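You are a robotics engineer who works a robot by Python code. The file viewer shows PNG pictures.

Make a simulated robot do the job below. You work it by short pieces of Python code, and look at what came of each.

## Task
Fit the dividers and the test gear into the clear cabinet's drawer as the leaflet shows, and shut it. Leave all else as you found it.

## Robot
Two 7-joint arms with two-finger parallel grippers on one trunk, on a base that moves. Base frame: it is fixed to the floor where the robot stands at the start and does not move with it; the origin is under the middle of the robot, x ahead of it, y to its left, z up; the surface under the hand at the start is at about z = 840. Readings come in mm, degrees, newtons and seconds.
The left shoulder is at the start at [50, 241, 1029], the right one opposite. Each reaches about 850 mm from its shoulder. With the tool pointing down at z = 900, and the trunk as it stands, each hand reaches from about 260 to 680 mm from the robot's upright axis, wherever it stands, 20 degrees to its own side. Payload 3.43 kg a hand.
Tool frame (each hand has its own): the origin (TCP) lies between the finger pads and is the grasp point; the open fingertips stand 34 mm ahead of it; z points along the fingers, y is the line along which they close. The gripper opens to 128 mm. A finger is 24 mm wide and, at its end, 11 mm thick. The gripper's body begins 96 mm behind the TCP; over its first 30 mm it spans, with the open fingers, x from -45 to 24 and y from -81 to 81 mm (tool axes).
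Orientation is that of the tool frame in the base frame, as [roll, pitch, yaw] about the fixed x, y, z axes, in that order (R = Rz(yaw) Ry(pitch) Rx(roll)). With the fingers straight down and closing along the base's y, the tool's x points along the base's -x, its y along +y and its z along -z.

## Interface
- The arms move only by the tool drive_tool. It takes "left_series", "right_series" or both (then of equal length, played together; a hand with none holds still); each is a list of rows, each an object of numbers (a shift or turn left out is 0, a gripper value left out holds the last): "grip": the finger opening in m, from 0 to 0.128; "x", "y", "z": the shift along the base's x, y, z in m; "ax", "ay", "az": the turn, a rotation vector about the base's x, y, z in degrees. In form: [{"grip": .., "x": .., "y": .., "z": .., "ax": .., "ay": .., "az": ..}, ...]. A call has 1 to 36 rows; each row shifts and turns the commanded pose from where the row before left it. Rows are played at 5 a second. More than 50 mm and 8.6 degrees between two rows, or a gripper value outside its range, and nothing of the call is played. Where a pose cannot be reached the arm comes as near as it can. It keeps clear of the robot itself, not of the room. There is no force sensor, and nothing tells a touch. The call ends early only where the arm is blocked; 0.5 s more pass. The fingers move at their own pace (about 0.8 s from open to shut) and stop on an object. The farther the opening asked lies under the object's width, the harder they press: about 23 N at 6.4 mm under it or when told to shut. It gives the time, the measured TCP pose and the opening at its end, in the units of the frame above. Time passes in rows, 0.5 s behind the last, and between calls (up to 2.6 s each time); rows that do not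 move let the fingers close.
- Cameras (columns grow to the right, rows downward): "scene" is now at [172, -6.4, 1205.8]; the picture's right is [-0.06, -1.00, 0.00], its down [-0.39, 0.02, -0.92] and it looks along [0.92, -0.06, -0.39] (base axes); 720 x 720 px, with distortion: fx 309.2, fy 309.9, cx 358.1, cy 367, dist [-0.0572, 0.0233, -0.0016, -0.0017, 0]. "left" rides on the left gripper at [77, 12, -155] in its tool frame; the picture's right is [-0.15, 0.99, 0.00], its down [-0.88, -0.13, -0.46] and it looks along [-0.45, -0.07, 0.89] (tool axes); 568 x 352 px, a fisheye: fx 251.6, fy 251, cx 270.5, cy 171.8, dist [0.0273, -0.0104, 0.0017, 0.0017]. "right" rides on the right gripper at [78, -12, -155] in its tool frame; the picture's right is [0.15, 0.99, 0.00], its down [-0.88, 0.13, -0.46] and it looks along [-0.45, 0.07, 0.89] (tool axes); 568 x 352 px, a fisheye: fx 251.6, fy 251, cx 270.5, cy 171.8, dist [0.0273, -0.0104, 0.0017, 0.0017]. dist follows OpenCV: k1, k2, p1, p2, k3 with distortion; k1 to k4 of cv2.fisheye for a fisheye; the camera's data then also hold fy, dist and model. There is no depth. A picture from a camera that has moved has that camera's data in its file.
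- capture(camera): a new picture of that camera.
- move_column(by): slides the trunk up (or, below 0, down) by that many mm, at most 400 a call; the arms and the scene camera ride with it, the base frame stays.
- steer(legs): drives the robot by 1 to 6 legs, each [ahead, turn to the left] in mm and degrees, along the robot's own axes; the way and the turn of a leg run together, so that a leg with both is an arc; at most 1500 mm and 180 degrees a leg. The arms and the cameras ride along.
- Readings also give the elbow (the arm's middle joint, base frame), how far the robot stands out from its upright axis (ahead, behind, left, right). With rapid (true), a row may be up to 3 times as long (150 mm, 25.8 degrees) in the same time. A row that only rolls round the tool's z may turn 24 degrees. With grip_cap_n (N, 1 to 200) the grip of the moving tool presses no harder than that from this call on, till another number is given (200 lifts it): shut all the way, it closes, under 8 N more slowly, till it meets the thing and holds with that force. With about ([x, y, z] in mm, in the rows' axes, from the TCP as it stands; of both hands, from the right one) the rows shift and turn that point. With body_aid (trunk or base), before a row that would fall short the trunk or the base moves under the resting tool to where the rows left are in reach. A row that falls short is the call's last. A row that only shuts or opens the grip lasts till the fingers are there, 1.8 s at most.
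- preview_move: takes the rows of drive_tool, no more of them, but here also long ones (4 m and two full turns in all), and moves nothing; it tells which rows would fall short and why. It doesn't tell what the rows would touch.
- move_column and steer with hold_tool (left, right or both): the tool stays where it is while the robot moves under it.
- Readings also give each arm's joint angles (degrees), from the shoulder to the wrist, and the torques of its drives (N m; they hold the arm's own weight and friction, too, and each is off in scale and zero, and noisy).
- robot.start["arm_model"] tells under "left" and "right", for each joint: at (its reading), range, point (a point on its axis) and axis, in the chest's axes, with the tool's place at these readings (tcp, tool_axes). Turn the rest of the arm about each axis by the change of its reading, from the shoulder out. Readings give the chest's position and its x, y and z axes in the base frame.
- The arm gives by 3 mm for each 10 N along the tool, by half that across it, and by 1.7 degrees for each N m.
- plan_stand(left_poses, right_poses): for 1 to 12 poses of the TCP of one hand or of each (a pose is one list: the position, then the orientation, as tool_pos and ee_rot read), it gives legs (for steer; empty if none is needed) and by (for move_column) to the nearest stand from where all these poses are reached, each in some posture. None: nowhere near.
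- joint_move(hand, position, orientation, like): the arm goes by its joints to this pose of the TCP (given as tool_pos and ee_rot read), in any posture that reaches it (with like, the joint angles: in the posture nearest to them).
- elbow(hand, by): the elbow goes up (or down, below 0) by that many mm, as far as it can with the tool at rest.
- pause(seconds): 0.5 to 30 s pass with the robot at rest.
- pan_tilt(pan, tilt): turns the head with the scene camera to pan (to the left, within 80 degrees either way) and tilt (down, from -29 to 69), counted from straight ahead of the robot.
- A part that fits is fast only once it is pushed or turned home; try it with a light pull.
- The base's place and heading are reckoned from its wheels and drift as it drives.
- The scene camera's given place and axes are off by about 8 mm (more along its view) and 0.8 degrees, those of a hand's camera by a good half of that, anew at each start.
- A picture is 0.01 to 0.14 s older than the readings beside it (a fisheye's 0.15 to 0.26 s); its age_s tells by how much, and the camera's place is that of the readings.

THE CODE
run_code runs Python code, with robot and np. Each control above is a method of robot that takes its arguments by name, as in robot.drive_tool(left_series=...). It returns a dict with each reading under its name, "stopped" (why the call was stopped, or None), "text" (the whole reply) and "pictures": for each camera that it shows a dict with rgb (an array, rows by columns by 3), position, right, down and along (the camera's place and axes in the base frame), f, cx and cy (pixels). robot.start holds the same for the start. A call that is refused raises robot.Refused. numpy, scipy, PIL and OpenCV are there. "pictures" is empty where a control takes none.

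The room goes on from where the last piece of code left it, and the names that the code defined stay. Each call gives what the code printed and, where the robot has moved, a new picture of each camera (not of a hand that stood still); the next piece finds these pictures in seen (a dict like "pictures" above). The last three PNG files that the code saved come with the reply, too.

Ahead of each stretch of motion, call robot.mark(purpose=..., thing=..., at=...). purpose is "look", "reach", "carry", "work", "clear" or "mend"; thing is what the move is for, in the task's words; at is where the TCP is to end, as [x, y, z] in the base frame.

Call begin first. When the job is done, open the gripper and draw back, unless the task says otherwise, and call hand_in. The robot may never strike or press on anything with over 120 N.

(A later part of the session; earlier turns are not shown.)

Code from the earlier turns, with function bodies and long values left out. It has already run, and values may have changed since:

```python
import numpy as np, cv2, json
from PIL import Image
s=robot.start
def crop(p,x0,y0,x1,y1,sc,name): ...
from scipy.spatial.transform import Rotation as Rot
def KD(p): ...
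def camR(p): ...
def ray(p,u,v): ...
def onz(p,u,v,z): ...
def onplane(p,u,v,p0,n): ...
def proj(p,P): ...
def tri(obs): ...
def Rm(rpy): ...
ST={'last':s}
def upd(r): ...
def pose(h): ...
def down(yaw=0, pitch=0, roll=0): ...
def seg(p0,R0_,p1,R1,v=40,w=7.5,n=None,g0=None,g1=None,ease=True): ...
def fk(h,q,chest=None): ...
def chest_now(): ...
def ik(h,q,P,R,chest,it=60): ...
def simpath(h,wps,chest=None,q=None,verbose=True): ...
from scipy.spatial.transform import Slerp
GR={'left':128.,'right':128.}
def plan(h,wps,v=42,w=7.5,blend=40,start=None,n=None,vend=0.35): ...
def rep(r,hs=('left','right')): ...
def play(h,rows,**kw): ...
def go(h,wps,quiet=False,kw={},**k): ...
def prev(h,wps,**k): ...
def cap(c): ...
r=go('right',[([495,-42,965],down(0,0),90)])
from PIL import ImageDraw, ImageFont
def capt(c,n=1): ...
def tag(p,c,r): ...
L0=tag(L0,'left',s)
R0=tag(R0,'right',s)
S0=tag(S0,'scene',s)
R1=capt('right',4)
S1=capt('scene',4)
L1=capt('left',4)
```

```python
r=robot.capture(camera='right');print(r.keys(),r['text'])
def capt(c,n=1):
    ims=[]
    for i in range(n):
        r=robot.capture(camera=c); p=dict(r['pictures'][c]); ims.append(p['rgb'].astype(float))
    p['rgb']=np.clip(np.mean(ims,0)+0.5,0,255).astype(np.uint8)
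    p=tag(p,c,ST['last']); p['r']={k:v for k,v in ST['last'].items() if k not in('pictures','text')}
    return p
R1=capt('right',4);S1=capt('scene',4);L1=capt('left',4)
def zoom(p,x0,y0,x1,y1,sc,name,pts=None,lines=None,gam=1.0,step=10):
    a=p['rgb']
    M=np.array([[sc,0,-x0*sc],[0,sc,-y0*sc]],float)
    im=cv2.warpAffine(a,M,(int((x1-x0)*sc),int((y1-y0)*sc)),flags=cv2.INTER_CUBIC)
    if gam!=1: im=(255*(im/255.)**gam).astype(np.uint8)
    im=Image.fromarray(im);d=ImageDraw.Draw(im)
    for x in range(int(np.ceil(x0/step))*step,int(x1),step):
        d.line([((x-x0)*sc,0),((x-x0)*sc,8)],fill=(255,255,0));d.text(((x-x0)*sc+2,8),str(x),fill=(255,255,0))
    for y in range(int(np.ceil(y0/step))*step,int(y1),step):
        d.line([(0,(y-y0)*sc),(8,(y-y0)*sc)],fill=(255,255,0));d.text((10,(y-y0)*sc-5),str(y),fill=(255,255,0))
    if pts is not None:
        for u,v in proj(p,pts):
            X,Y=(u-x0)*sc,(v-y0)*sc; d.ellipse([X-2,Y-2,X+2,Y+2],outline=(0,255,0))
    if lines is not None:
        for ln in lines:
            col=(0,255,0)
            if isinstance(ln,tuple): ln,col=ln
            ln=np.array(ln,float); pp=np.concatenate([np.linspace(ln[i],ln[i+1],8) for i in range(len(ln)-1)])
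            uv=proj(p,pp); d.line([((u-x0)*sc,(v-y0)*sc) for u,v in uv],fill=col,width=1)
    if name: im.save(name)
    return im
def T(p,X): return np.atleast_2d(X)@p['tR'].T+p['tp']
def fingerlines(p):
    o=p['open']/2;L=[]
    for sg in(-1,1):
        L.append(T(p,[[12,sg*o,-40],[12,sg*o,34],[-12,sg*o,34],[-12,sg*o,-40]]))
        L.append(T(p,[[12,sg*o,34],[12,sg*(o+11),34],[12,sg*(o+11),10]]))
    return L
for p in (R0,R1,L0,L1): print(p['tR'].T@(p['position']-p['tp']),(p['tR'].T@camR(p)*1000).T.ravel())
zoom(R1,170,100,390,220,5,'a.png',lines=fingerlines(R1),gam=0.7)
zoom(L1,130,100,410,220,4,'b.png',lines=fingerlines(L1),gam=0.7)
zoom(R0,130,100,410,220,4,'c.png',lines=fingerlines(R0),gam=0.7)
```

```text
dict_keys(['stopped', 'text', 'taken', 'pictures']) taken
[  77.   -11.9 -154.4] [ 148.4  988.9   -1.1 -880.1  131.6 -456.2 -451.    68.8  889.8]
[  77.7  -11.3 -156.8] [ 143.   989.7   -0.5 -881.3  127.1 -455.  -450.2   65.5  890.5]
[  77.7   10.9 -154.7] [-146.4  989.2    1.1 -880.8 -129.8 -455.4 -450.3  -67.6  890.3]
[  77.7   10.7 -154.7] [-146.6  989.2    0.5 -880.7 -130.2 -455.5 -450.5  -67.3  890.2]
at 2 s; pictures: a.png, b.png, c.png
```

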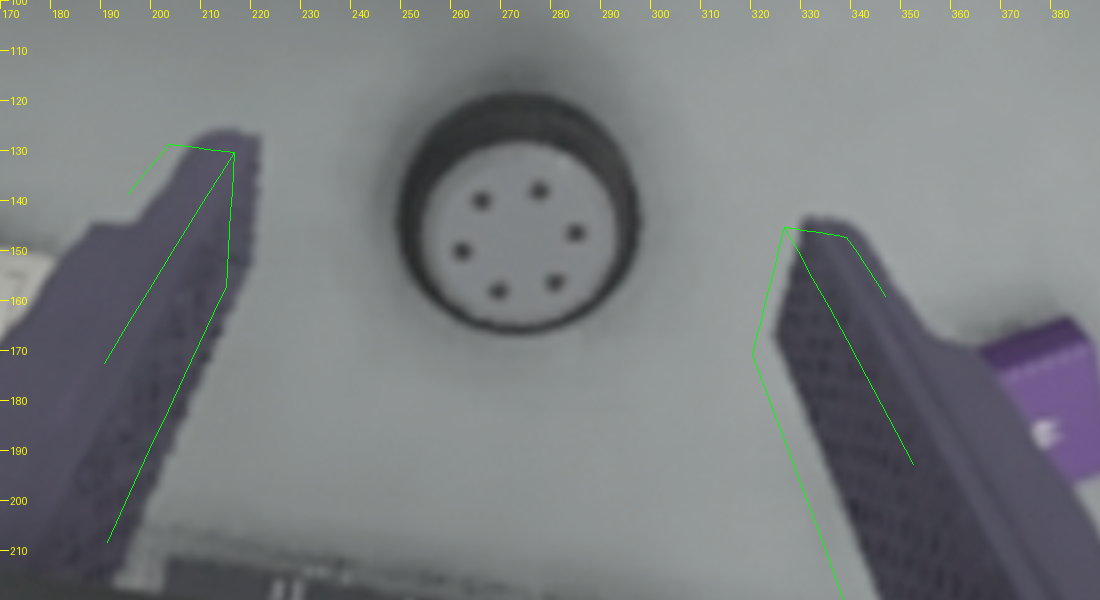

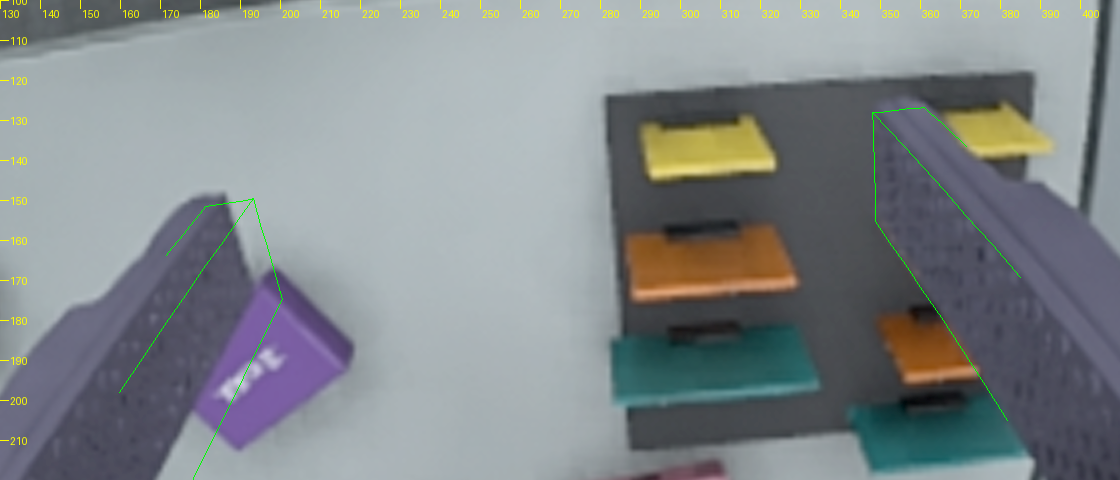

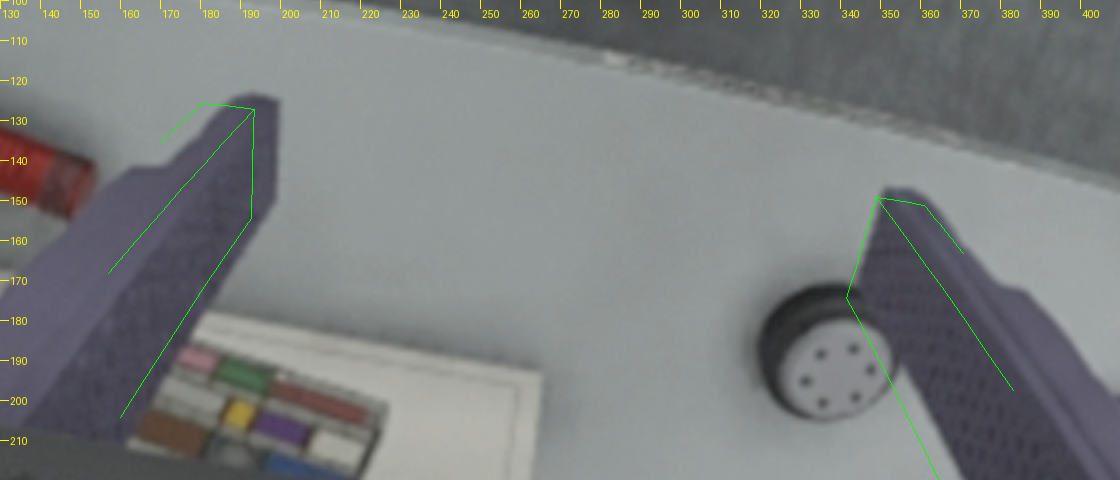

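```python
zoom(L1,70,145,150,215,10,'a.png',gam=0.7)
zoom(S1,330,460,400,520,12,'b.png',gam=0.7)
zoom(R1,400,120,568,300,6,'c.png',gam=0.7)
```

```text
at 2 s; pictures: a.png, b.png, c.png
```

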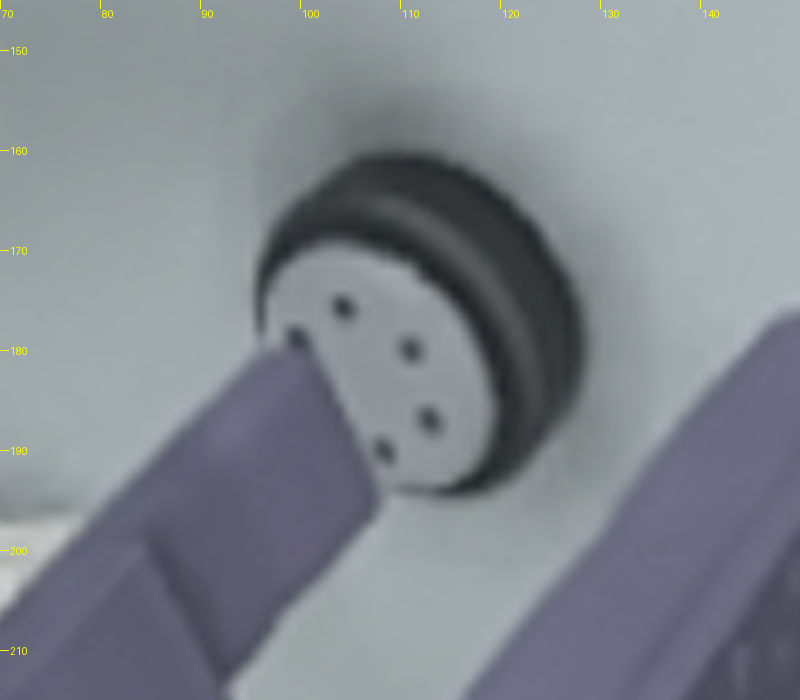

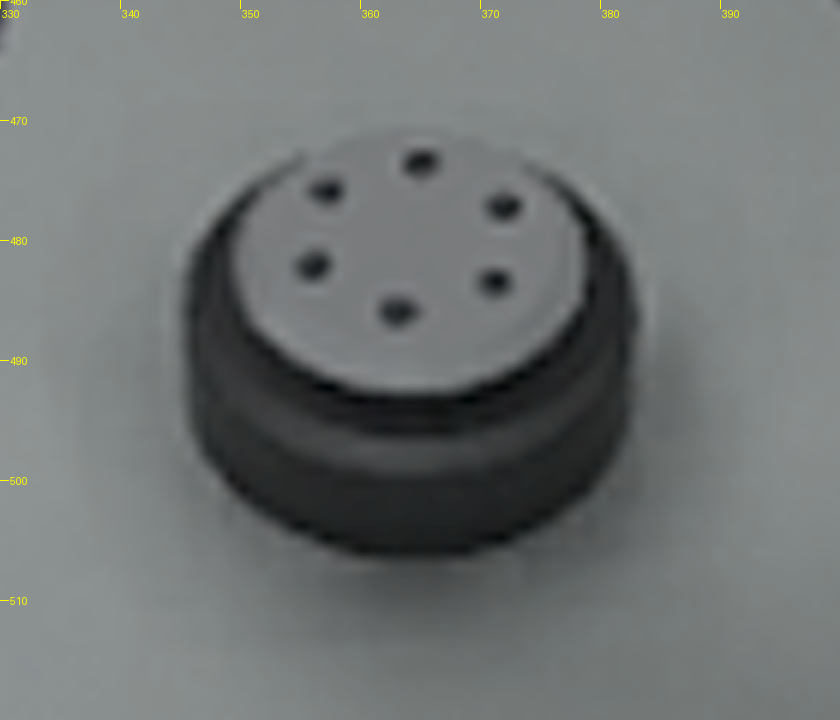

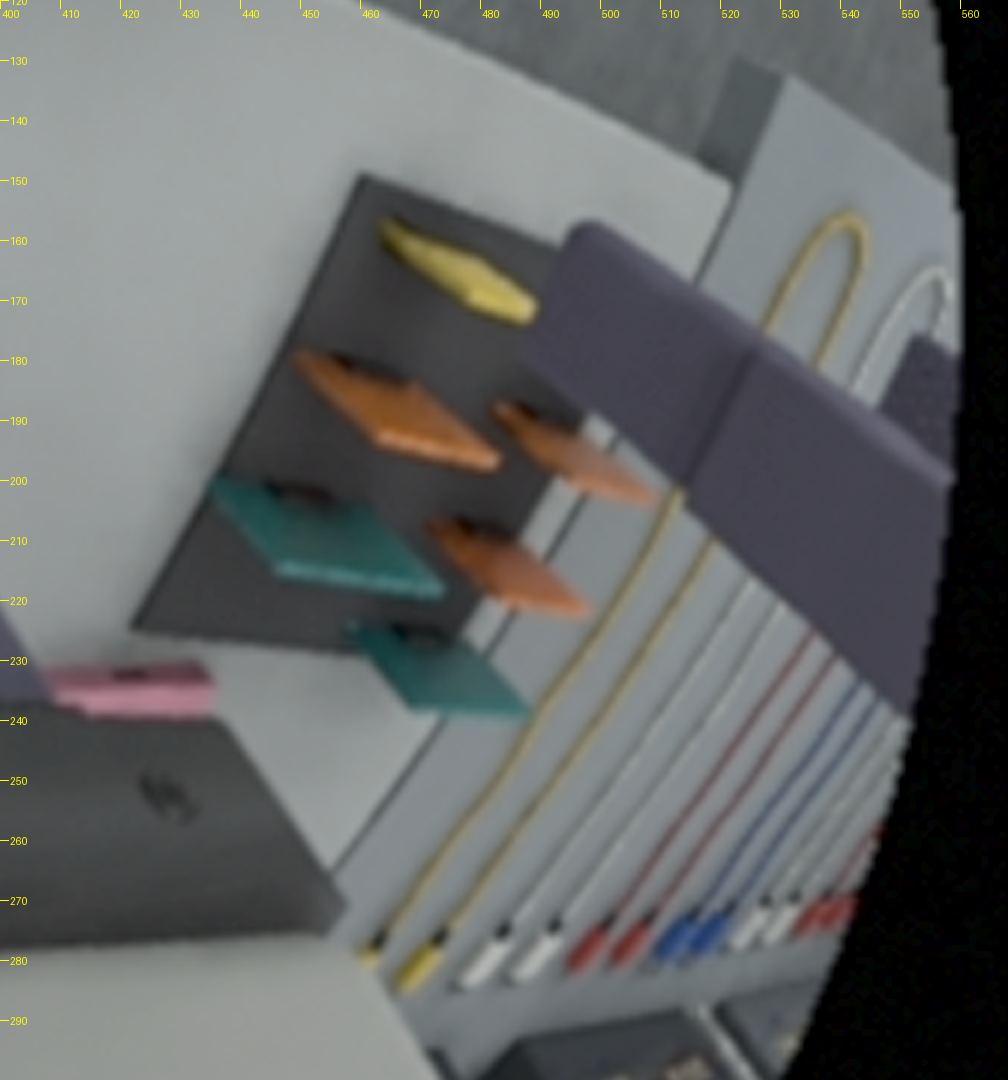

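```python
zoom(S1,50,420,310,535,5,'a.png',gam=0.7)
zoom(L1,260,105,420,250,7,'b.png',gam=0.7)
zoom(R1,0,60,200,260,5.5,'c.png',gam=0.7)
```

```text
at 2 s; pictures: a.png, b.png, c.png
```

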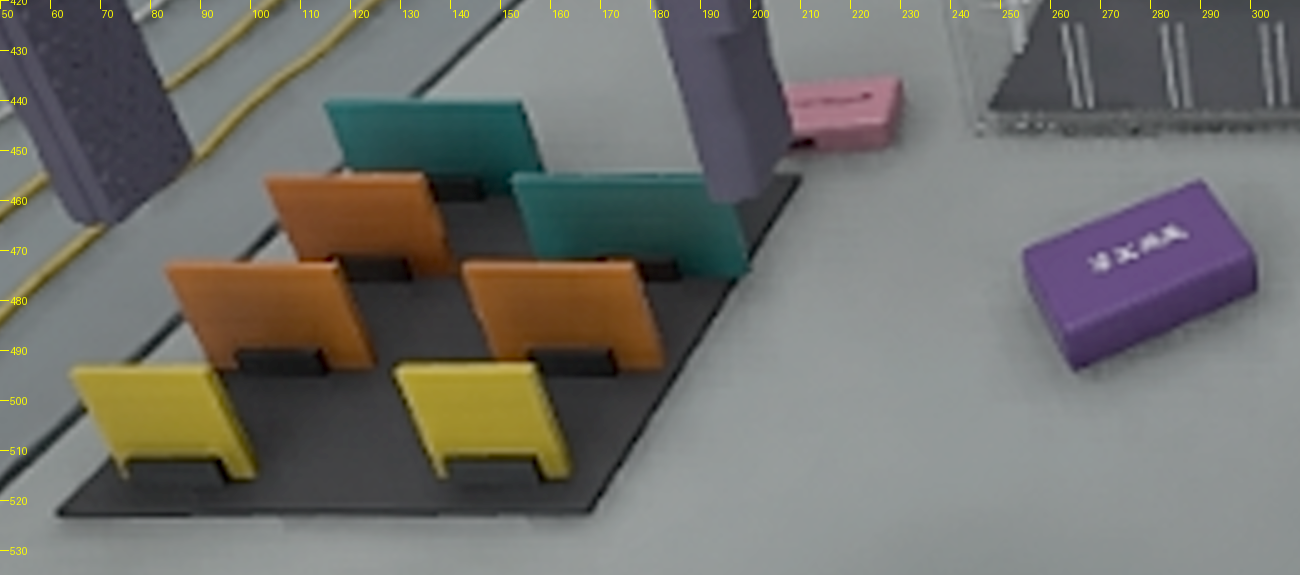

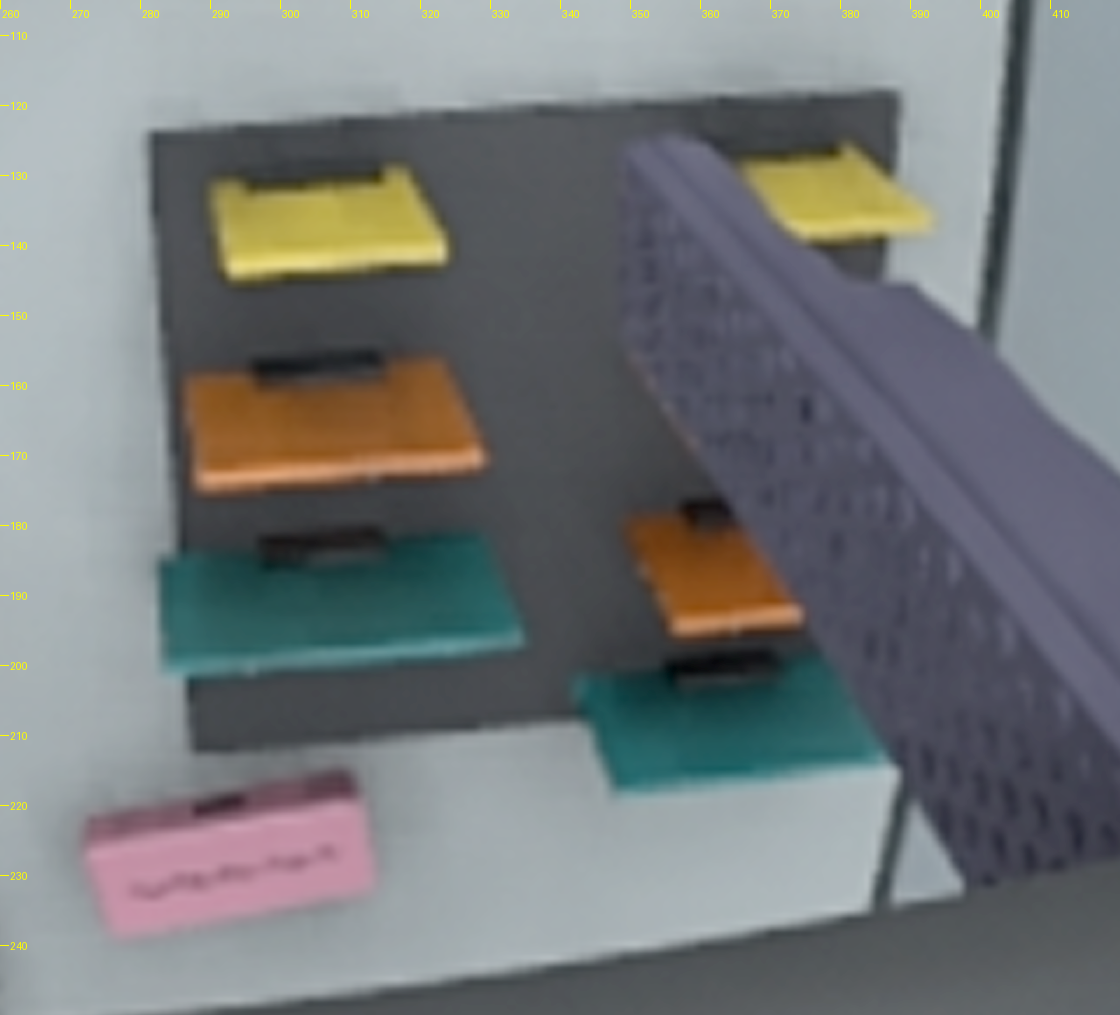

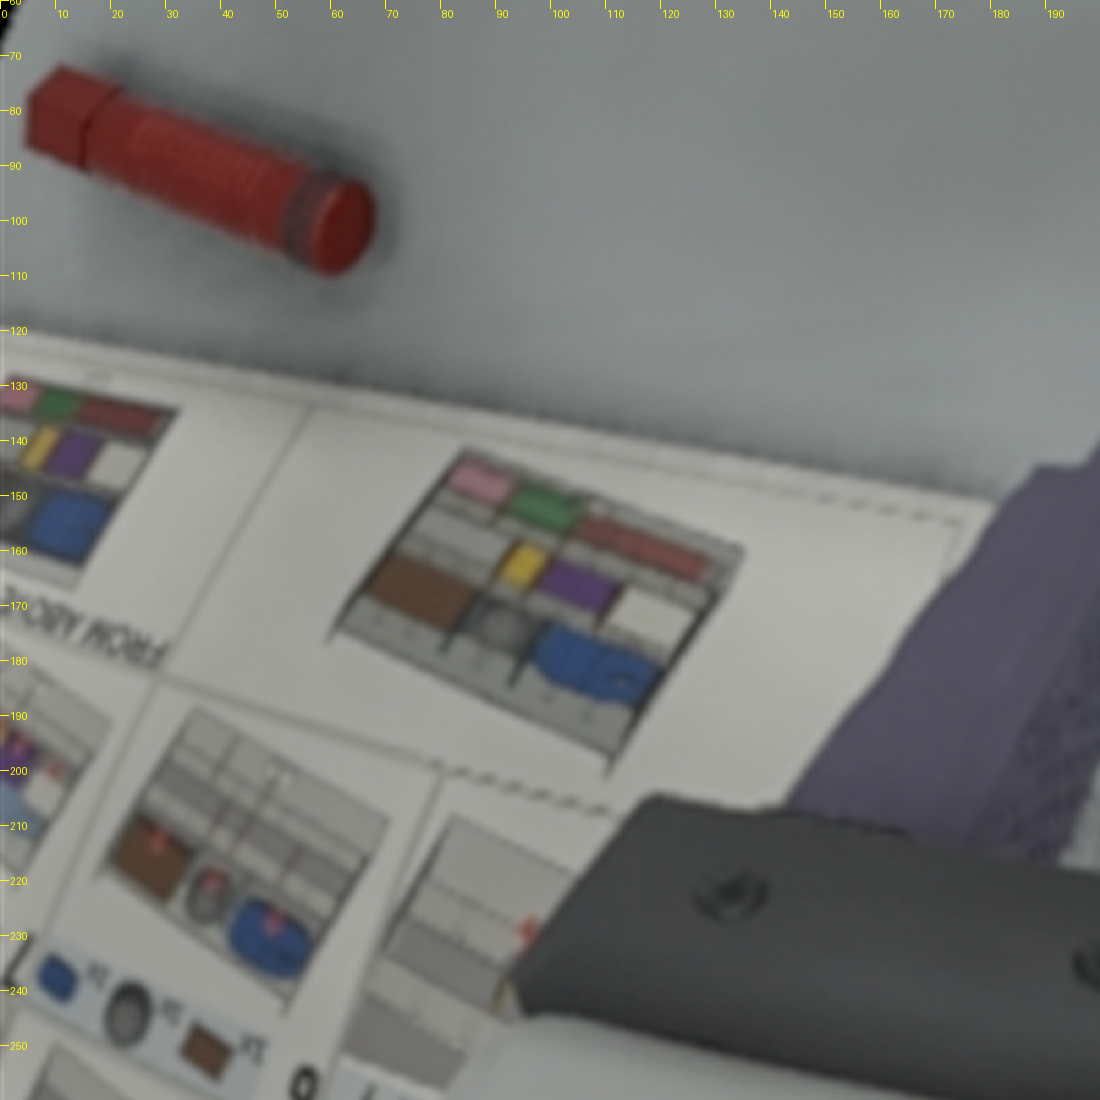

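```python
from scipy.optimize import least_squares
PIC=dict(S1=S1,L1=L1,R0=R0,R1=R1,L0=L0)
OBS=[]
def ob(name,**kw):
    for k,uv in kw.items(): OBS.append((name,k,uv[0],uv[1],uv[2] if len(uv)>2 else 0.5))
ob('h0',S1=(365,473.5,.3),R1=(269.6,158.2,.3),R0=(335.75,200.5,.3),L1=(108.4,190,.3))
ob('h1',S1=(372,477.2,.3),R1=(262.4,150.2,.3),R0=(331.25,195.25,.3))
ob('h2',S1=(371.2,483.4,.3),R1=(266.2,140.2,.3),R0=(335.25,188.5,.3))
ob('h3',S1=(363.1,486,.3),R1=(278,138.2,.3),R0=(343.25,187.25,.3),L1=(104.3,175.7,.3))
ob('h4',S1=(356.1,482.1,.3),R1=(285.2,146.4,.3),R0=(347.5,192.5,.3),L1=(111,180,.3))
ob('h5',S1=(357.2,475.9,.3),R1=(281,156.6,.3),R0=(343.75,199.25,.3),L1=(112.8,186.8,.3))
ob('rkFR',S1=(168.4,522),L1=(281.3,123.7),R1=(460,148.7))
ob('rkFL',S1=(61,522.6),L1=(388.5,118))
ob('rkBR',S1=(210.5,455),L1=(287.3,212.3),R1=(421.5,224.8))
ob('y1L',S1=(128.7,492.8),L1=(323.7,141.3)); ob('y1R',S1=(156.7,492.6),L1=(292.3,143.8))
ob('o1L',S1=(142.4,472.4),L1=(329.3,170.3),R1=(483,196.5)); ob('o1R',S1=(176.8,472.3),L1=(288,174),R1=(462.3,193))
ob('t1L',S1=(152.3,454.8),L1=(334.5,196.2),R1=(473.5,218)); ob('t1R',L1=(283.5,200.5),R1=(446.3,214.8))
ob('t2L',S1=(114.8,440.2),R1=(488.5,238.5)); ob('t2R',S1=(154,440.2),L1=(347.7,217.8),R1=(468.7,237.7))
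ob('lfy1',S1=(496.9,445.4),R1=(95,162.7),R0=(239.8,203.3),L0=(37.5,216))
ob('lfy2',S1=(612.3,442.9),R1=(7.3,141.3),R0=(82,178))
FOBS=[('R1',1,-1,222,127),('R1',-1,-1,220.4,153),('R1',1,1,330.6,143.6),('R1',-1,1,325.2,167.4),
      ('R0',1,-1,199.8,124.8),('R0',-1,-1,199,150),('R0',1,1,351,147),('L1',1,-1,186.4,148.2),('L1',1,1,348.3,125.5),('L1',-1,1,348.5,150)]
CAL={c:np.zeros(6) for c in('scene','left','right')}
NOM={}
for c,ps in(('right',[R0]),('left',[L0])):
    p=ps[0]; NOM[c]=(p['tR'].T@(p['position']-p['tp']),p['tR'].T@camR(p))
NOM['right']=(np.array([77.6,-11.7,-155.]),NOM['right'][1]);NOM['left']=(np.array([77.4,11.6,-155.]),NOM['left'][1])
for c,a in(('right',8.45),('left',-8.45)):
    Rz=Rot.from_euler('z',-a,degrees=True).as_matrix(); ph=np.radians(27.1)
    M=Rz@np.array([[0,1,0],[-np.cos(ph),0,-np.sin(ph)],[-np.sin(ph),0,np.cos(ph)]]).T
    print(c,np.degrees(Rot.from_matrix(M.T@NOM[c][1]).as_rotvec())*10); NOM[c]=(NOM[c][0],M)
def cor(p,cal=None,extra=None):
    x=(CAL if cal is None else cal)[p['cam']]; q=dict(p); R=camR(p)
    U,_,Vt=np.linalg.svd(R);R=U@Vt
    pos=np.array(p['position'],float)+R@x[:3]; R=R@Rot.from_rotvec(np.radians(x[3:])).as_matrix()
    if extra is not None:
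        pos=pos+extra[:3]; R=Rot.from_rotvec(np.radians(extra[3:])).as_matrix()@R
    q['position']=pos;q['right'],q['down'],q['along']=R.T; q['corrected']=True
    return q
def toolcam(p,cal=None):
    t,R=NOM[p['cam']]; q=dict(p);q['position']=t;q['right'],q['down'],q['along']=R.T
    q=cor(q,cal);q['tp']=np.zeros(3);q['tR']=np.eye(3);return q
def BA(verbose=True,pose_sig=(0.5,0.1)):
    names=sorted({o[0] for o in OBS}); pics=sorted({o[1] for o in OBS})
    X0=np.array([tri([(cor(PIC[o[1]]),o[2],o[3]) for o in OBS if o[0]==n])[0] for n in names])
    idx={n:i for i,n in enumerate(names)}
    byp={k:[o for o in OBS if o[1]==k] for k in pics}
    def unpack(x):
        cal=dict(scene=x[:6],left=x[6:12],right=x[12:18]); f=x[18:21]; E=x[21:21+6*len(pics)].reshape(-1,6); X=x[21+6*len(pics):].reshape(-1,3)
        return cal,f,E,X
    def res(x):
        cal,f,E,X=unpack(x); out=[]
        for j,k in enumerate(pics):
            q=cor(PIC[k],cal,E[j]); o=byp[k]
            uv=proj(q,X[[idx[a[0]] for a in o]]); out.append(((uv-[[a[2],a[3]] for a in o])/np.array([[a[4]] for a in o])).ravel())
        for k,sx,sy,u,v in FOBS:
            p=PIC[k];q=toolcam(p,cal); out.append((proj(q,[sx*f[0],sy*(p['open']/2+f[2]),f[1]])[0]-[u,v])/0.6)
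        out.append(cal['scene']/[5,5,8,.6,.6,.6]);out.append(cal['left']/[3,3,4,.4,.4,.4]);out.append(cal['right']/[3,3,4,.4,.4,.4])
        out.append((f-[12,34,0])/[1,1,.4]); out.append((E/np.repeat(pose_sig,3)).ravel())
        return np.concatenate(out)
    x0=np.r_[CAL['scene'],CAL['left'],CAL['right'],12,34,0,np.zeros(6*len(pics)),X0.ravel()]
    sol=least_squares(res,x0,loss='soft_l1',f_scale=2)
    cal,f,E,X=unpack(sol.x); CAL.update({k:v.copy() for k,v in cal.items()})
    sd=np.sqrt(np.diag(np.linalg.inv(sol.jac.T@sol.jac)))
    PT={n:X[idx[n]] for n in names}
    if verbose:
        with np.printoptions(precision=2):
            print('rms',np.sqrt(np.mean(sol.fun**2)),'finger',f)
            for i,c in enumerate(('scene','left','right')): print(c,CAL[c],'sd',sd[6*i:6*i+6])
            for j,k in enumerate(pics): print(k,E[j])
        S=sd[21+6*len(pics):].reshape(-1,3)
        for n in names:
            e=[(o[1],np.round(proj(cor(PIC[o[1]],cal,E[pics.index(o[1])]),PT[n])[0]-[o[2],o[3]],1).tolist()) for o in OBS if o[0]==n]
            print(n,PT[n],S[idx[n]],[a for a in e if np.abs(a[1]).max()>0.7])
    return PT
PT=BA()
```

```text
right [-0.4  1.  -0.5]
left [ 0.1 -0.4 -0.6]
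rms 6.639636997683457 finger [11.14 33.91  0.37]
scene [ 4.72  2.65  1.54 -0.65 -0.05  0.73] sd [1.89 3.06 1.99 0.39 0.23 0.25]
left [ 0.44 -0.4   8.85 -0.61  0.52 -0.03] sd [1.17 1.3  1.68 0.35 0.29 0.16]
right [-7.06  2.17 -5.48 -0.46  0.85 -0.12] sd [1.15 1.24 1.77 0.32 0.29 0.15]
L0 [-0.05 -0.08  0.11 -0.05 -0.   -0.03]
L1 [ 0.48  0.33 -0.27  0.1  -0.07  0.1 ]
R0 [ 0.22  0.46  0.37  0.18 -0.1   0.13]
R1 [-0.73 -0.77 -0.17 -0.12  0.14 -0.09]
S1 [-0.01 -0.04 -0.03  0.02  0.01 -0.01]
h0 [531.8 -41.7 866.4] [1.2 0.9 2.3] []
h1 [523.7 -51.4 865.7] [1.3 0.9 2.4] []
h2 [511.  -48.8 866.1] [1.2 0.9 2.4] []
h3 [506.6 -36.6 866.6] [1.1 0.9 2.3] []
h4 [514.9 -27.  866.8] [1.2 0.9 2.3] []
h5 [527.5 -29.5 866.9] [1.2 0.9 2.3] []
lfy1 [ 557.9 -256.4  883.8] [2.6 3.1 3.7] [('S1', [-1.9, -0.3]), ('R1', [0.5, -1.0]), ('R0', [-44.9, 0.3])]
lfy2 [ 553.6 -466.7  873.2] [2.9 4.2 4.5] [('R0', [0.9, 0.3])]
o1L [533.6 285.2 886.7] [1.6 1.3 2.8] []
o1R [532.6 234.5 885.2] [1.4 1.1 2.5] []
rkBR [621.4 226.8 844.1] [2.1 1.4 3. ] []
rkFL [488.1 381.2 845.4] [1.9 2.2 3.7] []
rkFR [481.  234.1 843.8] [1.4 1.1 2.6] []
t1L [573.5 291.6 886.4] [1.9 1.4 2.9] []
t1R [571.4 224.4 884.6] [1.6 1.1 2.6] []
t2L [617.7 378.5 885.2] [3.  3.  3.7] []
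t2R [614.2 310.9 885.6] [2.3 1.7 3.1] []
y1L [493.6 280.2 888.3] [1.5 1.3 2.9] []
y1R [493.  243.5 886.7] [1.4 1.1 2.7] []
at 2 s; pictures: none, as the robot has not moved
```

```python
OBS=[o if not(o[0]=='lfy1' and o[1]=='R0') else ('lfy1','R0',189.8,203.3,0.5) for o in OBS]
PT=BA(False); print({k:np.round(v,2).tolist() for k,v in CAL.items()})
wc=np.mean([PT['h%d'%i] for i in range(6)],0);print(wc,PT['rkFR'])
def grip(h,g,**kw):
    r=upd(robot.drive_tool(**{h+'_series':[{'grip':g/1000}]},**kw));GR[h]=g; print(h,'opening',r[h+'_opening'],r[h+'_tool_pos'],r.get('stopped'));return r
robot.mark(purpose='reach',thing='wheel (test gear) that lies in the way of the drawer',at=[wc[0],wc[1],882])
r=go('right',[([wc[0]-3,wc[1],925],down(),78),([wc[0],wc[1],882],down(),74)],v=30,blend=15)
R2=capt('right',3);S2=capt('scene',2)
zoom(R2,170,80,390,220,5,'a.png',lines=fingerlines(cor(R2)),gam=0.7)
```

```text
{'scene': [2.91, 1.65, -0.13, -0.83, 0.2, 0.7], 'left': [-0.58, -0.3, 9.2, -0.57, 0.83, -0.08], 'right': [-6.29, 2.71, -5.68, -0.31, 0.65, -0.12]}
[520.  -39.5 864.1] [481.  234.8 842.3]
right pos [520.0, -39.7, 880.8] rot [-180.0, 0.0, -179.9] open 73.7 elbow [351.5, -287.0, 1104.2] q [104.0, 12.0, -95.6, 71.3, -76.2, 91.9, -121.2]
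t 3.6 chest [-0.7, -0.5, 1029.9] out [567.0, 280.0, 496.0, 350.0]
  err [-0.  -0.2 -1.2] 5 rows
at 4 s; pictures: scene, right, a.png
```

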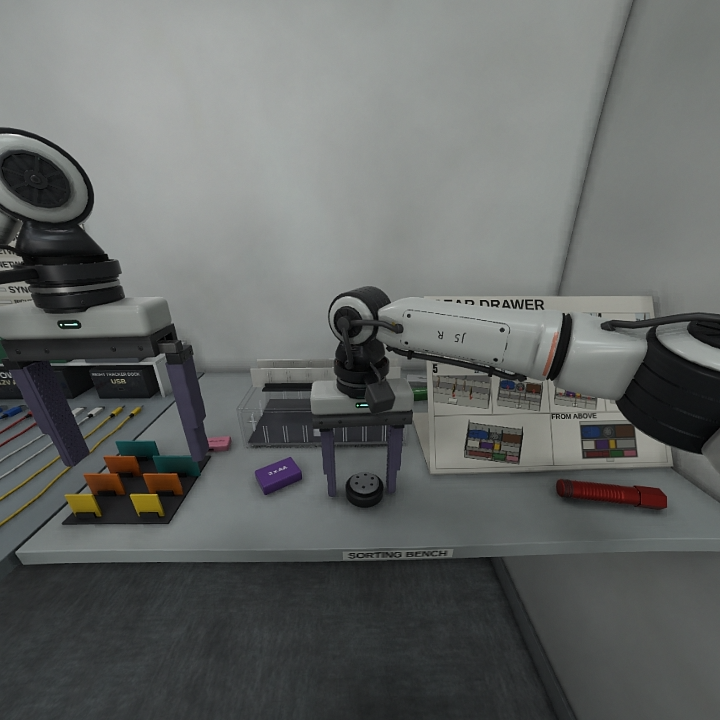

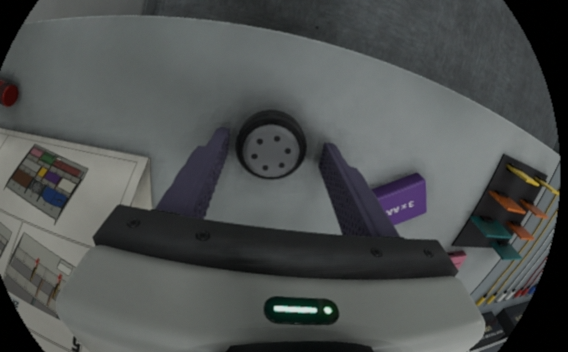

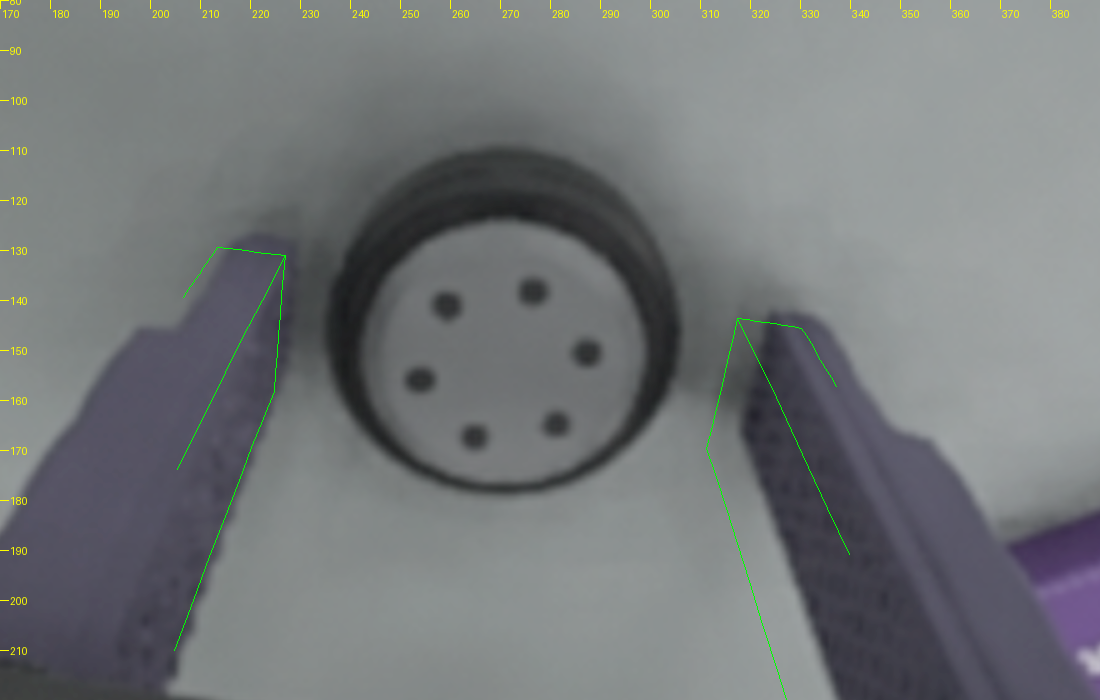

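```python
PIC['R2']=R2
ob('h0',R2=(264.9,167.4,.3));ob('h1',R2=(254,155.9,.3));ob('h2',R2=(259.3,141,.3));ob('h3',R2=(276.6,138.2,.3));ob('h4',R2=(287.2,150.5,.3));ob('h5',R2=(281.2,164.8,.3))
for p in(S0,S1,S2): print(p['position'],p['along']*1000,p['right']*1000)
print(R2['position'],R2['tR'].T@(R2['position']-R2['tp']))
def toolfromcam(p):
    t,R=NOM[p['cam']]; Rc=camR(p);U,_,Vt=np.linalg.svd(Rc);Rc=U@Vt; Rt=Rc@R.T
    return np.array(p['position'])-Rt@t,Rt
for p in (R0,R1,R2,L0,L1): a,b=toolfromcam(p);print(a,Rot.from_matrix(b).as_euler('xyz',degrees=True),p['tp'])
simpath('right',[([470,-205,900],down())])
r=grip('right',0,grip_cap_n=18)
print(r['text'])
```

```text
[ 172.    -6.4 1205.8] [ 917.3  -57.2 -394.1] [ -62.3 -998.1    0. ]
[ 172.    -6.2 1206.1] [ 917.3  -57.3 -394.1] [ -62.3 -998.1    0.2]
[ 172.    -6.4 1207.2] [ 917.3  -57.2 -394.1] [ -62.3 -998.1    0. ]
[ 443.3  -51.4 1037. ] [  76.7  -11.6 -156.2]
[ 408.9 -164.4 1024.4] [179.9   0.  180. ] [ 408.2 -164.5 1024.9]
[494.5 -41.8 964.9] [-179.9   -0.1  179.9] [494.7 -41.9 963.1]
[520.6 -39.6 881.8] [180.   -0.1 180. ] [520.  -39.7 880.8]
[ 458.1  219.1 1009.1] [-179.9   -0.  -179.9] [ 458.4  219.9 1009.4]
[ 458.1  219.1 1009.1] [-180.    -0.  -179.9] [ 458.4  220.  1009.4]
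[ 470. -205.  900.] q [ 108.2   42.4  -95.5   96.7  -75.9   95.2 -125.7] elbow [ 280.1 -435.9 1103.9] ymin -436 err 0.0 0.0
right opening 56.2 [519.9, -39.7, 880.8] None
clock: 4.7
left_tool_pos: [458.4, 219.9, 1009.4]
left_ee_rot: [180.0, 0.0, -179.9]
left_opening: 127.9
left_joint angles: [108.4, 40.4, -76.5, 89.4, 105.2, -115.0, 54.2]
left_joint torques: [12.68, -2.35, 6.54, -2.0, -0.07, -0.07, 0.06]
left_elbow: [283.8, 424.2, 1116.0]
right_tool_pos: [519.9, -39.7, 880.8]
right_ee_rot: [179.9, 0.0, -179.9]
right_opening: 56.2
right_joint angles: [104.0, 12.0, -95.6, 71.3, -76.2, 91.9, -121.2]
right_joint torques: [13.92, 0.42, 6.34, -0.56, -0.17, 0.01, 0.05]
right_elbow: [351.5, -287.0, 1104.2]
right joints allow a turn about the tool's z of: [310.0, -50.0]
trunk travel left (down, up): [-200.0, 201.0]
robot x, y, heading: [1.2, -1.5, -0.1]
stands out: [567.0, 280.0, 496.0, 351.0]
chest position: [-0.7, -0.5, 1029.9]
chest axes: [[1.0, 0.0, 0.0], [0.0, 1.0, 0.0], [0.0, 0.0, 1.0]]
head pan, tilt: [-3.6, 23.2]
at 5 s; pictures: scene, right
```

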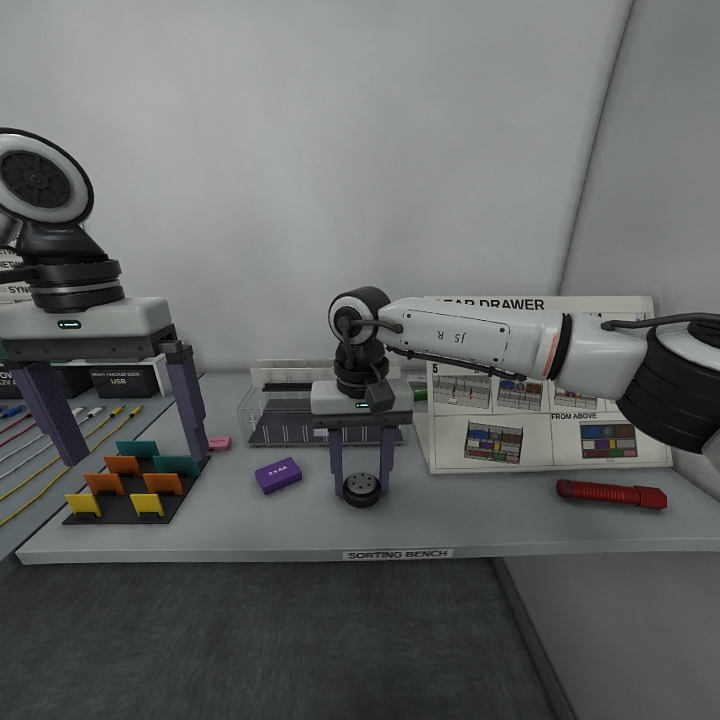

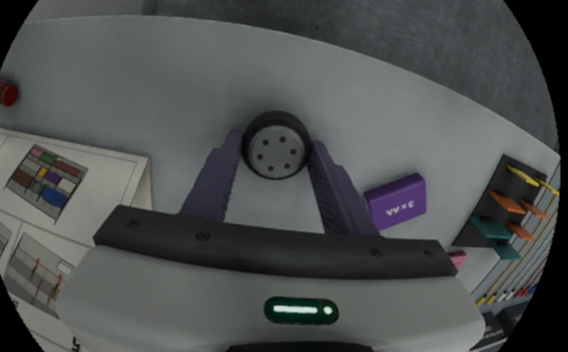

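```python
PT=BA()
for k,sx,sy,u,v in FOBS:
    p=PIC[k];q=toolcam(p); print(k,sx,sy,proj(q,[sx*11.5,sy*(p['open']/2),34])[0]-[u,v])
R3=capt('right',3);S3=capt('scene',2)
q=cor(R3);zoom(q,200,90,360,220,7,'a.png',lines=fingerlines(q),gam=0.7)
q=cor(S3);q.update(tp=R3['tp'],tR=R3['tR'],open=R3['open']);zoom(q,310,420,410,520,10,'b.png',lines=fingerlines(q),gam=0.7)
```

```text
rms 0.7842491302107689 finger [11.12 34.04  0.34]
scene [ 3.86  1.09 -0.69 -0.9   0.33  0.32] sd [1.75 3.06 1.91 0.38 0.2  0.21]
left [ 1.37  0.03  9.45 -0.44  0.28 -0.11] sd [0.99 1.17 1.68 0.3  0.24 0.15]
right [-4.26  3.2  -5.49 -0.18  0.13 -0.13] sd [0.85 1.01 1.74 0.25 0.21 0.15]
L0 [ 0.06 -0.02  0.08 -0.03 -0.02  0.02]
L1 [ 0.31  0.21 -0.35  0.05 -0.03  0.04]
R0 [ 0.28  0.19  0.03  0.04 -0.06  0.06]
R1 [-1.37 -3.62  0.24 -0.14  0.13 -0.09]
R2 [ 0.2   0.82 -0.    0.09 -0.02  0.03]
S1 [-0.01 -0.04 -0.01  0.01  0.02 -0.01]
h0 [532.2 -45.3 864. ] [1.  0.7 2.2] []
h1 [523.7 -55.  863.8] [1.  0.7 2.2] []
h2 [510.7 -52.5 864.4] [1.  0.7 2.2] []
h3 [506.5 -40.  864.4] [0.9 0.7 2.1] []
h4 [515.1 -30.4 864.3] [0.9 0.7 2.1] []
h5 [527.8 -32.9 864.4] [1.  0.7 2.1] []
lfy1 [ 563.1 -269.4  877. ] [1.7 1.5 2.8] []
lfy2 [ 550.3 -470.8  877.5] [2.4 3.5 3.6] []
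o1L [535.8 285.4 880.6] [1.5 1.3 2.5] []
o1R [534.4 233.8 879.9] [1.3 1.  2.3] []
rkBR [624.4 225.6 837.7] [1.8 1.3 2.7] []
rkFL [489.9 382.6 838.2] [1.8 2.2 3.4] []
rkFR [482.  233.3 838.2] [1.2 1.1 2.4] []
t1L [576.4 291.8 880. ] [1.7 1.4 2.6] []
t1R [573.6 223.4 879.2] [1.5 1.1 2.4] []
t2L [621.9 380.2 877.2] [2.9 3.  3.4] []
t2R [617.9 311.5 878.6] [2.1 1.6 2.8] []
y1L [494.9 280.2 883. ] [1.4 1.2 2.7] []
y1R [494.  242.9 881.9] [1.3 1.  2.5] []
R1 1 -1 [0.8 0.6]
R1 -1 -1 [0.4 0.1]
R1 1 1 [-0.3 -0.5]
R1 -1 1 [-1.3 -0.1]
R0 1 -1 [0.6 0.1]
R0 -1 -1 [0.3 0.3]
R0 1 1 [-0.1 -0.4]
L1 1 -1 [-0.3 -1.2]
L1 1 1 [-0.5 -0.9]
L1 -1 1 [-0.1  1.8]
at 5 s; pictures: a.png, b.png
```

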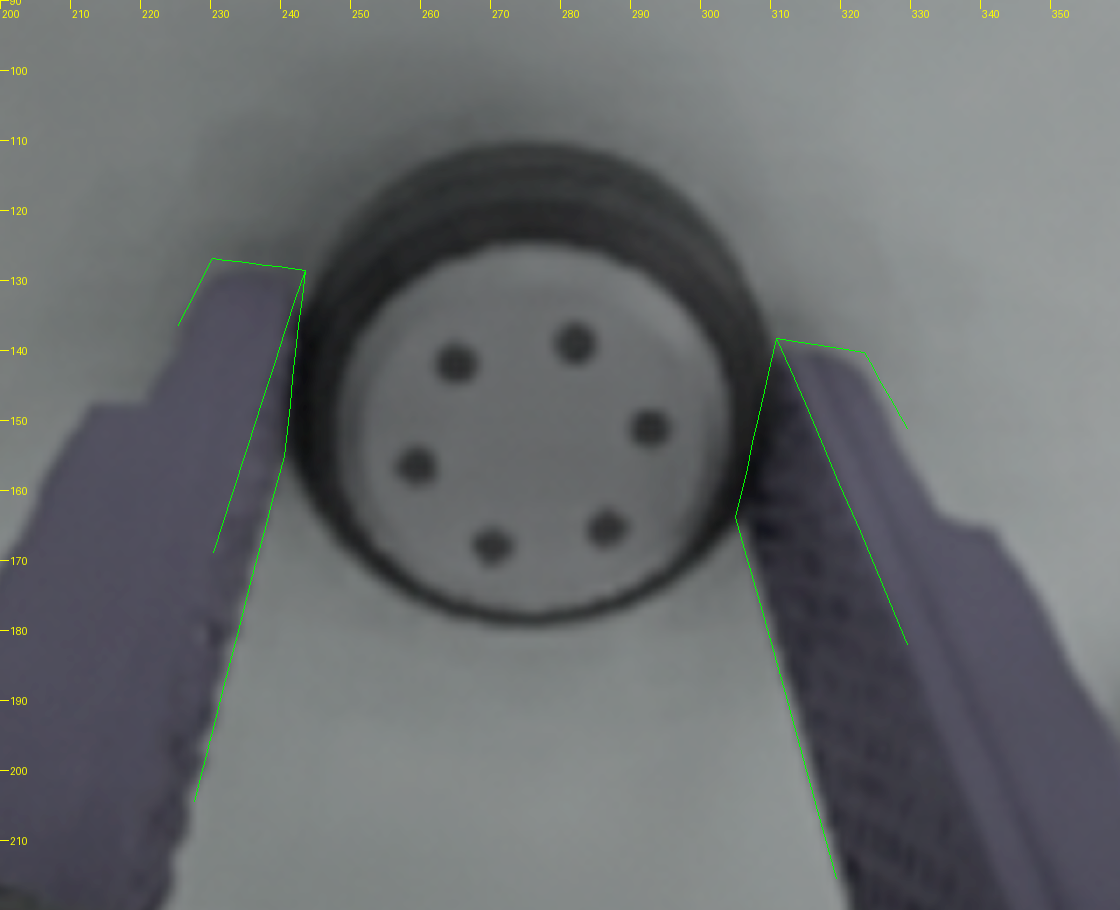

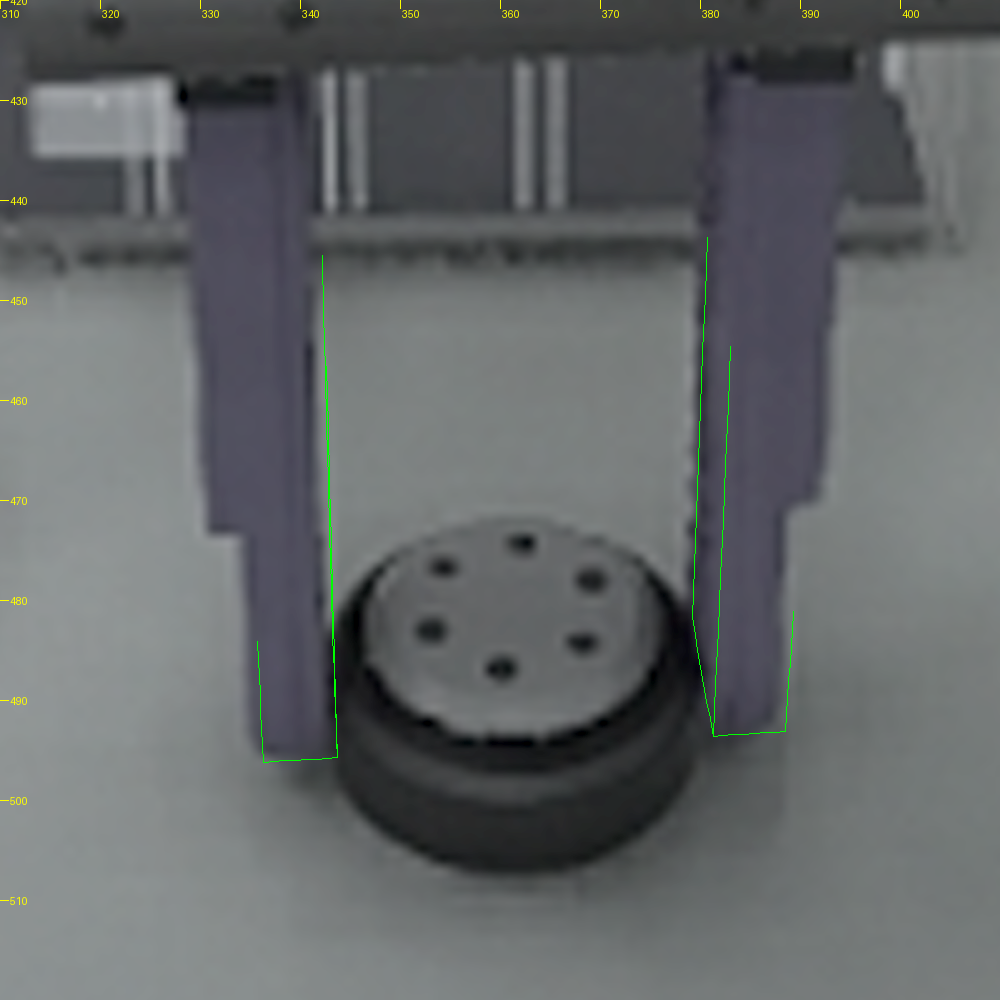

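```python
def withtool(S,H): 
    q=cor(S);q.update(tp=H['tp'],tR=H['tR'],open=H['open']);return q
q=withtool(S1,R1);zoom(q,305,390,425,475,9,'a.png',lines=fingerlines(q),gam=0.7)
q=withtool(S0,R0);zoom(q,405,400,585,480,6,'b.png',lines=fingerlines(q),gam=0.7)
q=withtool(S1,L1);zoom(q,30,390,220,475,6,'c.png',lines=fingerlines(q),gam=0.7)
```

```text
at 5 s; pictures: a.png, b.png, c.png
```

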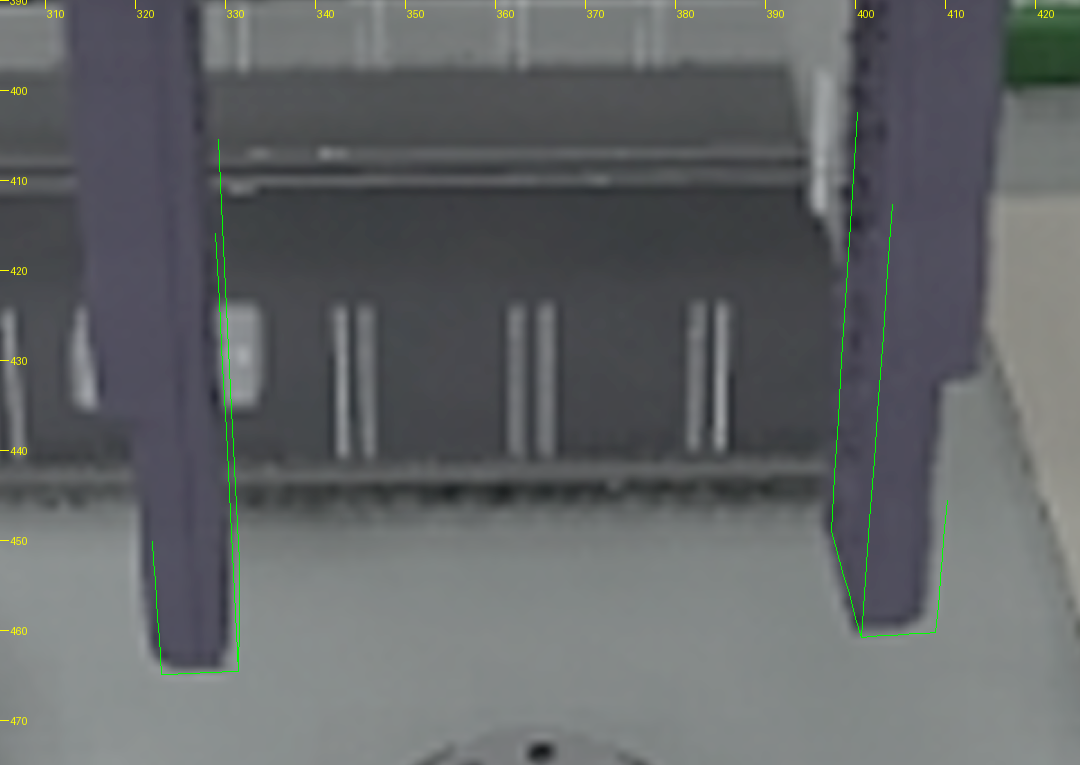

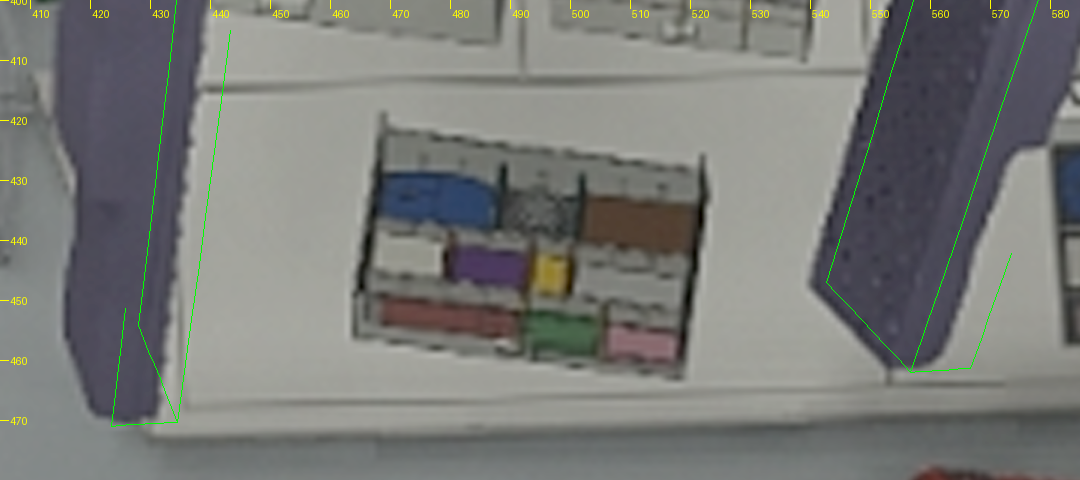

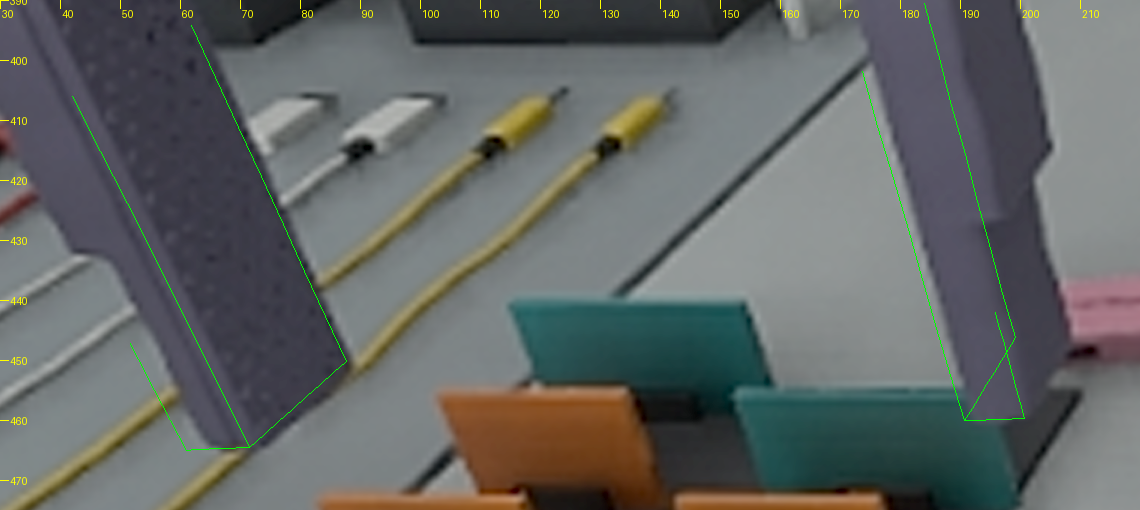

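```python
for n,p in dict(R0=R0,R1=R1,R2=R2,R3=R3,S1=S1,S2=S2,S3=S3,L1=L1).items(): print(n,p['age_s'])
for i in range(3):
    r=robot.capture(camera='right');p=r['pictures']['right'];print(r['taken'],p['age_s'],p['position'],np.abs(p['rgb'].astype(float)-R3['rgb']).mean())
print(seen['right']['age_s'],seen['right']['position'])
a=zoom(S1,330,460,400,520,7,None,gam=.7);b=zoom(S2,330,460,400,520,7,None,gam=.7)
im=Image.new('RGB',(490,840));im.paste(a,(0,0));im.paste(b,(0,420));im.save('a.png')
```

```text
R0 0.251
R1 0.255
R2 0.237
R3 0.24
S1 0.093
S2 0.108
S3 0.111
L1 0.166
 0.24 [ 443.3  -51.5 1037. ] 0.6433442034784465
 0.24 [ 443.3  -51.5 1037. ] 2.3090705692488265
 0.24 [ 443.3  -51.5 1037. ] 0.6474288438967136
0.24 [ 443.3  -51.5 1037. ]
at 5 s; pictures: a.png
```

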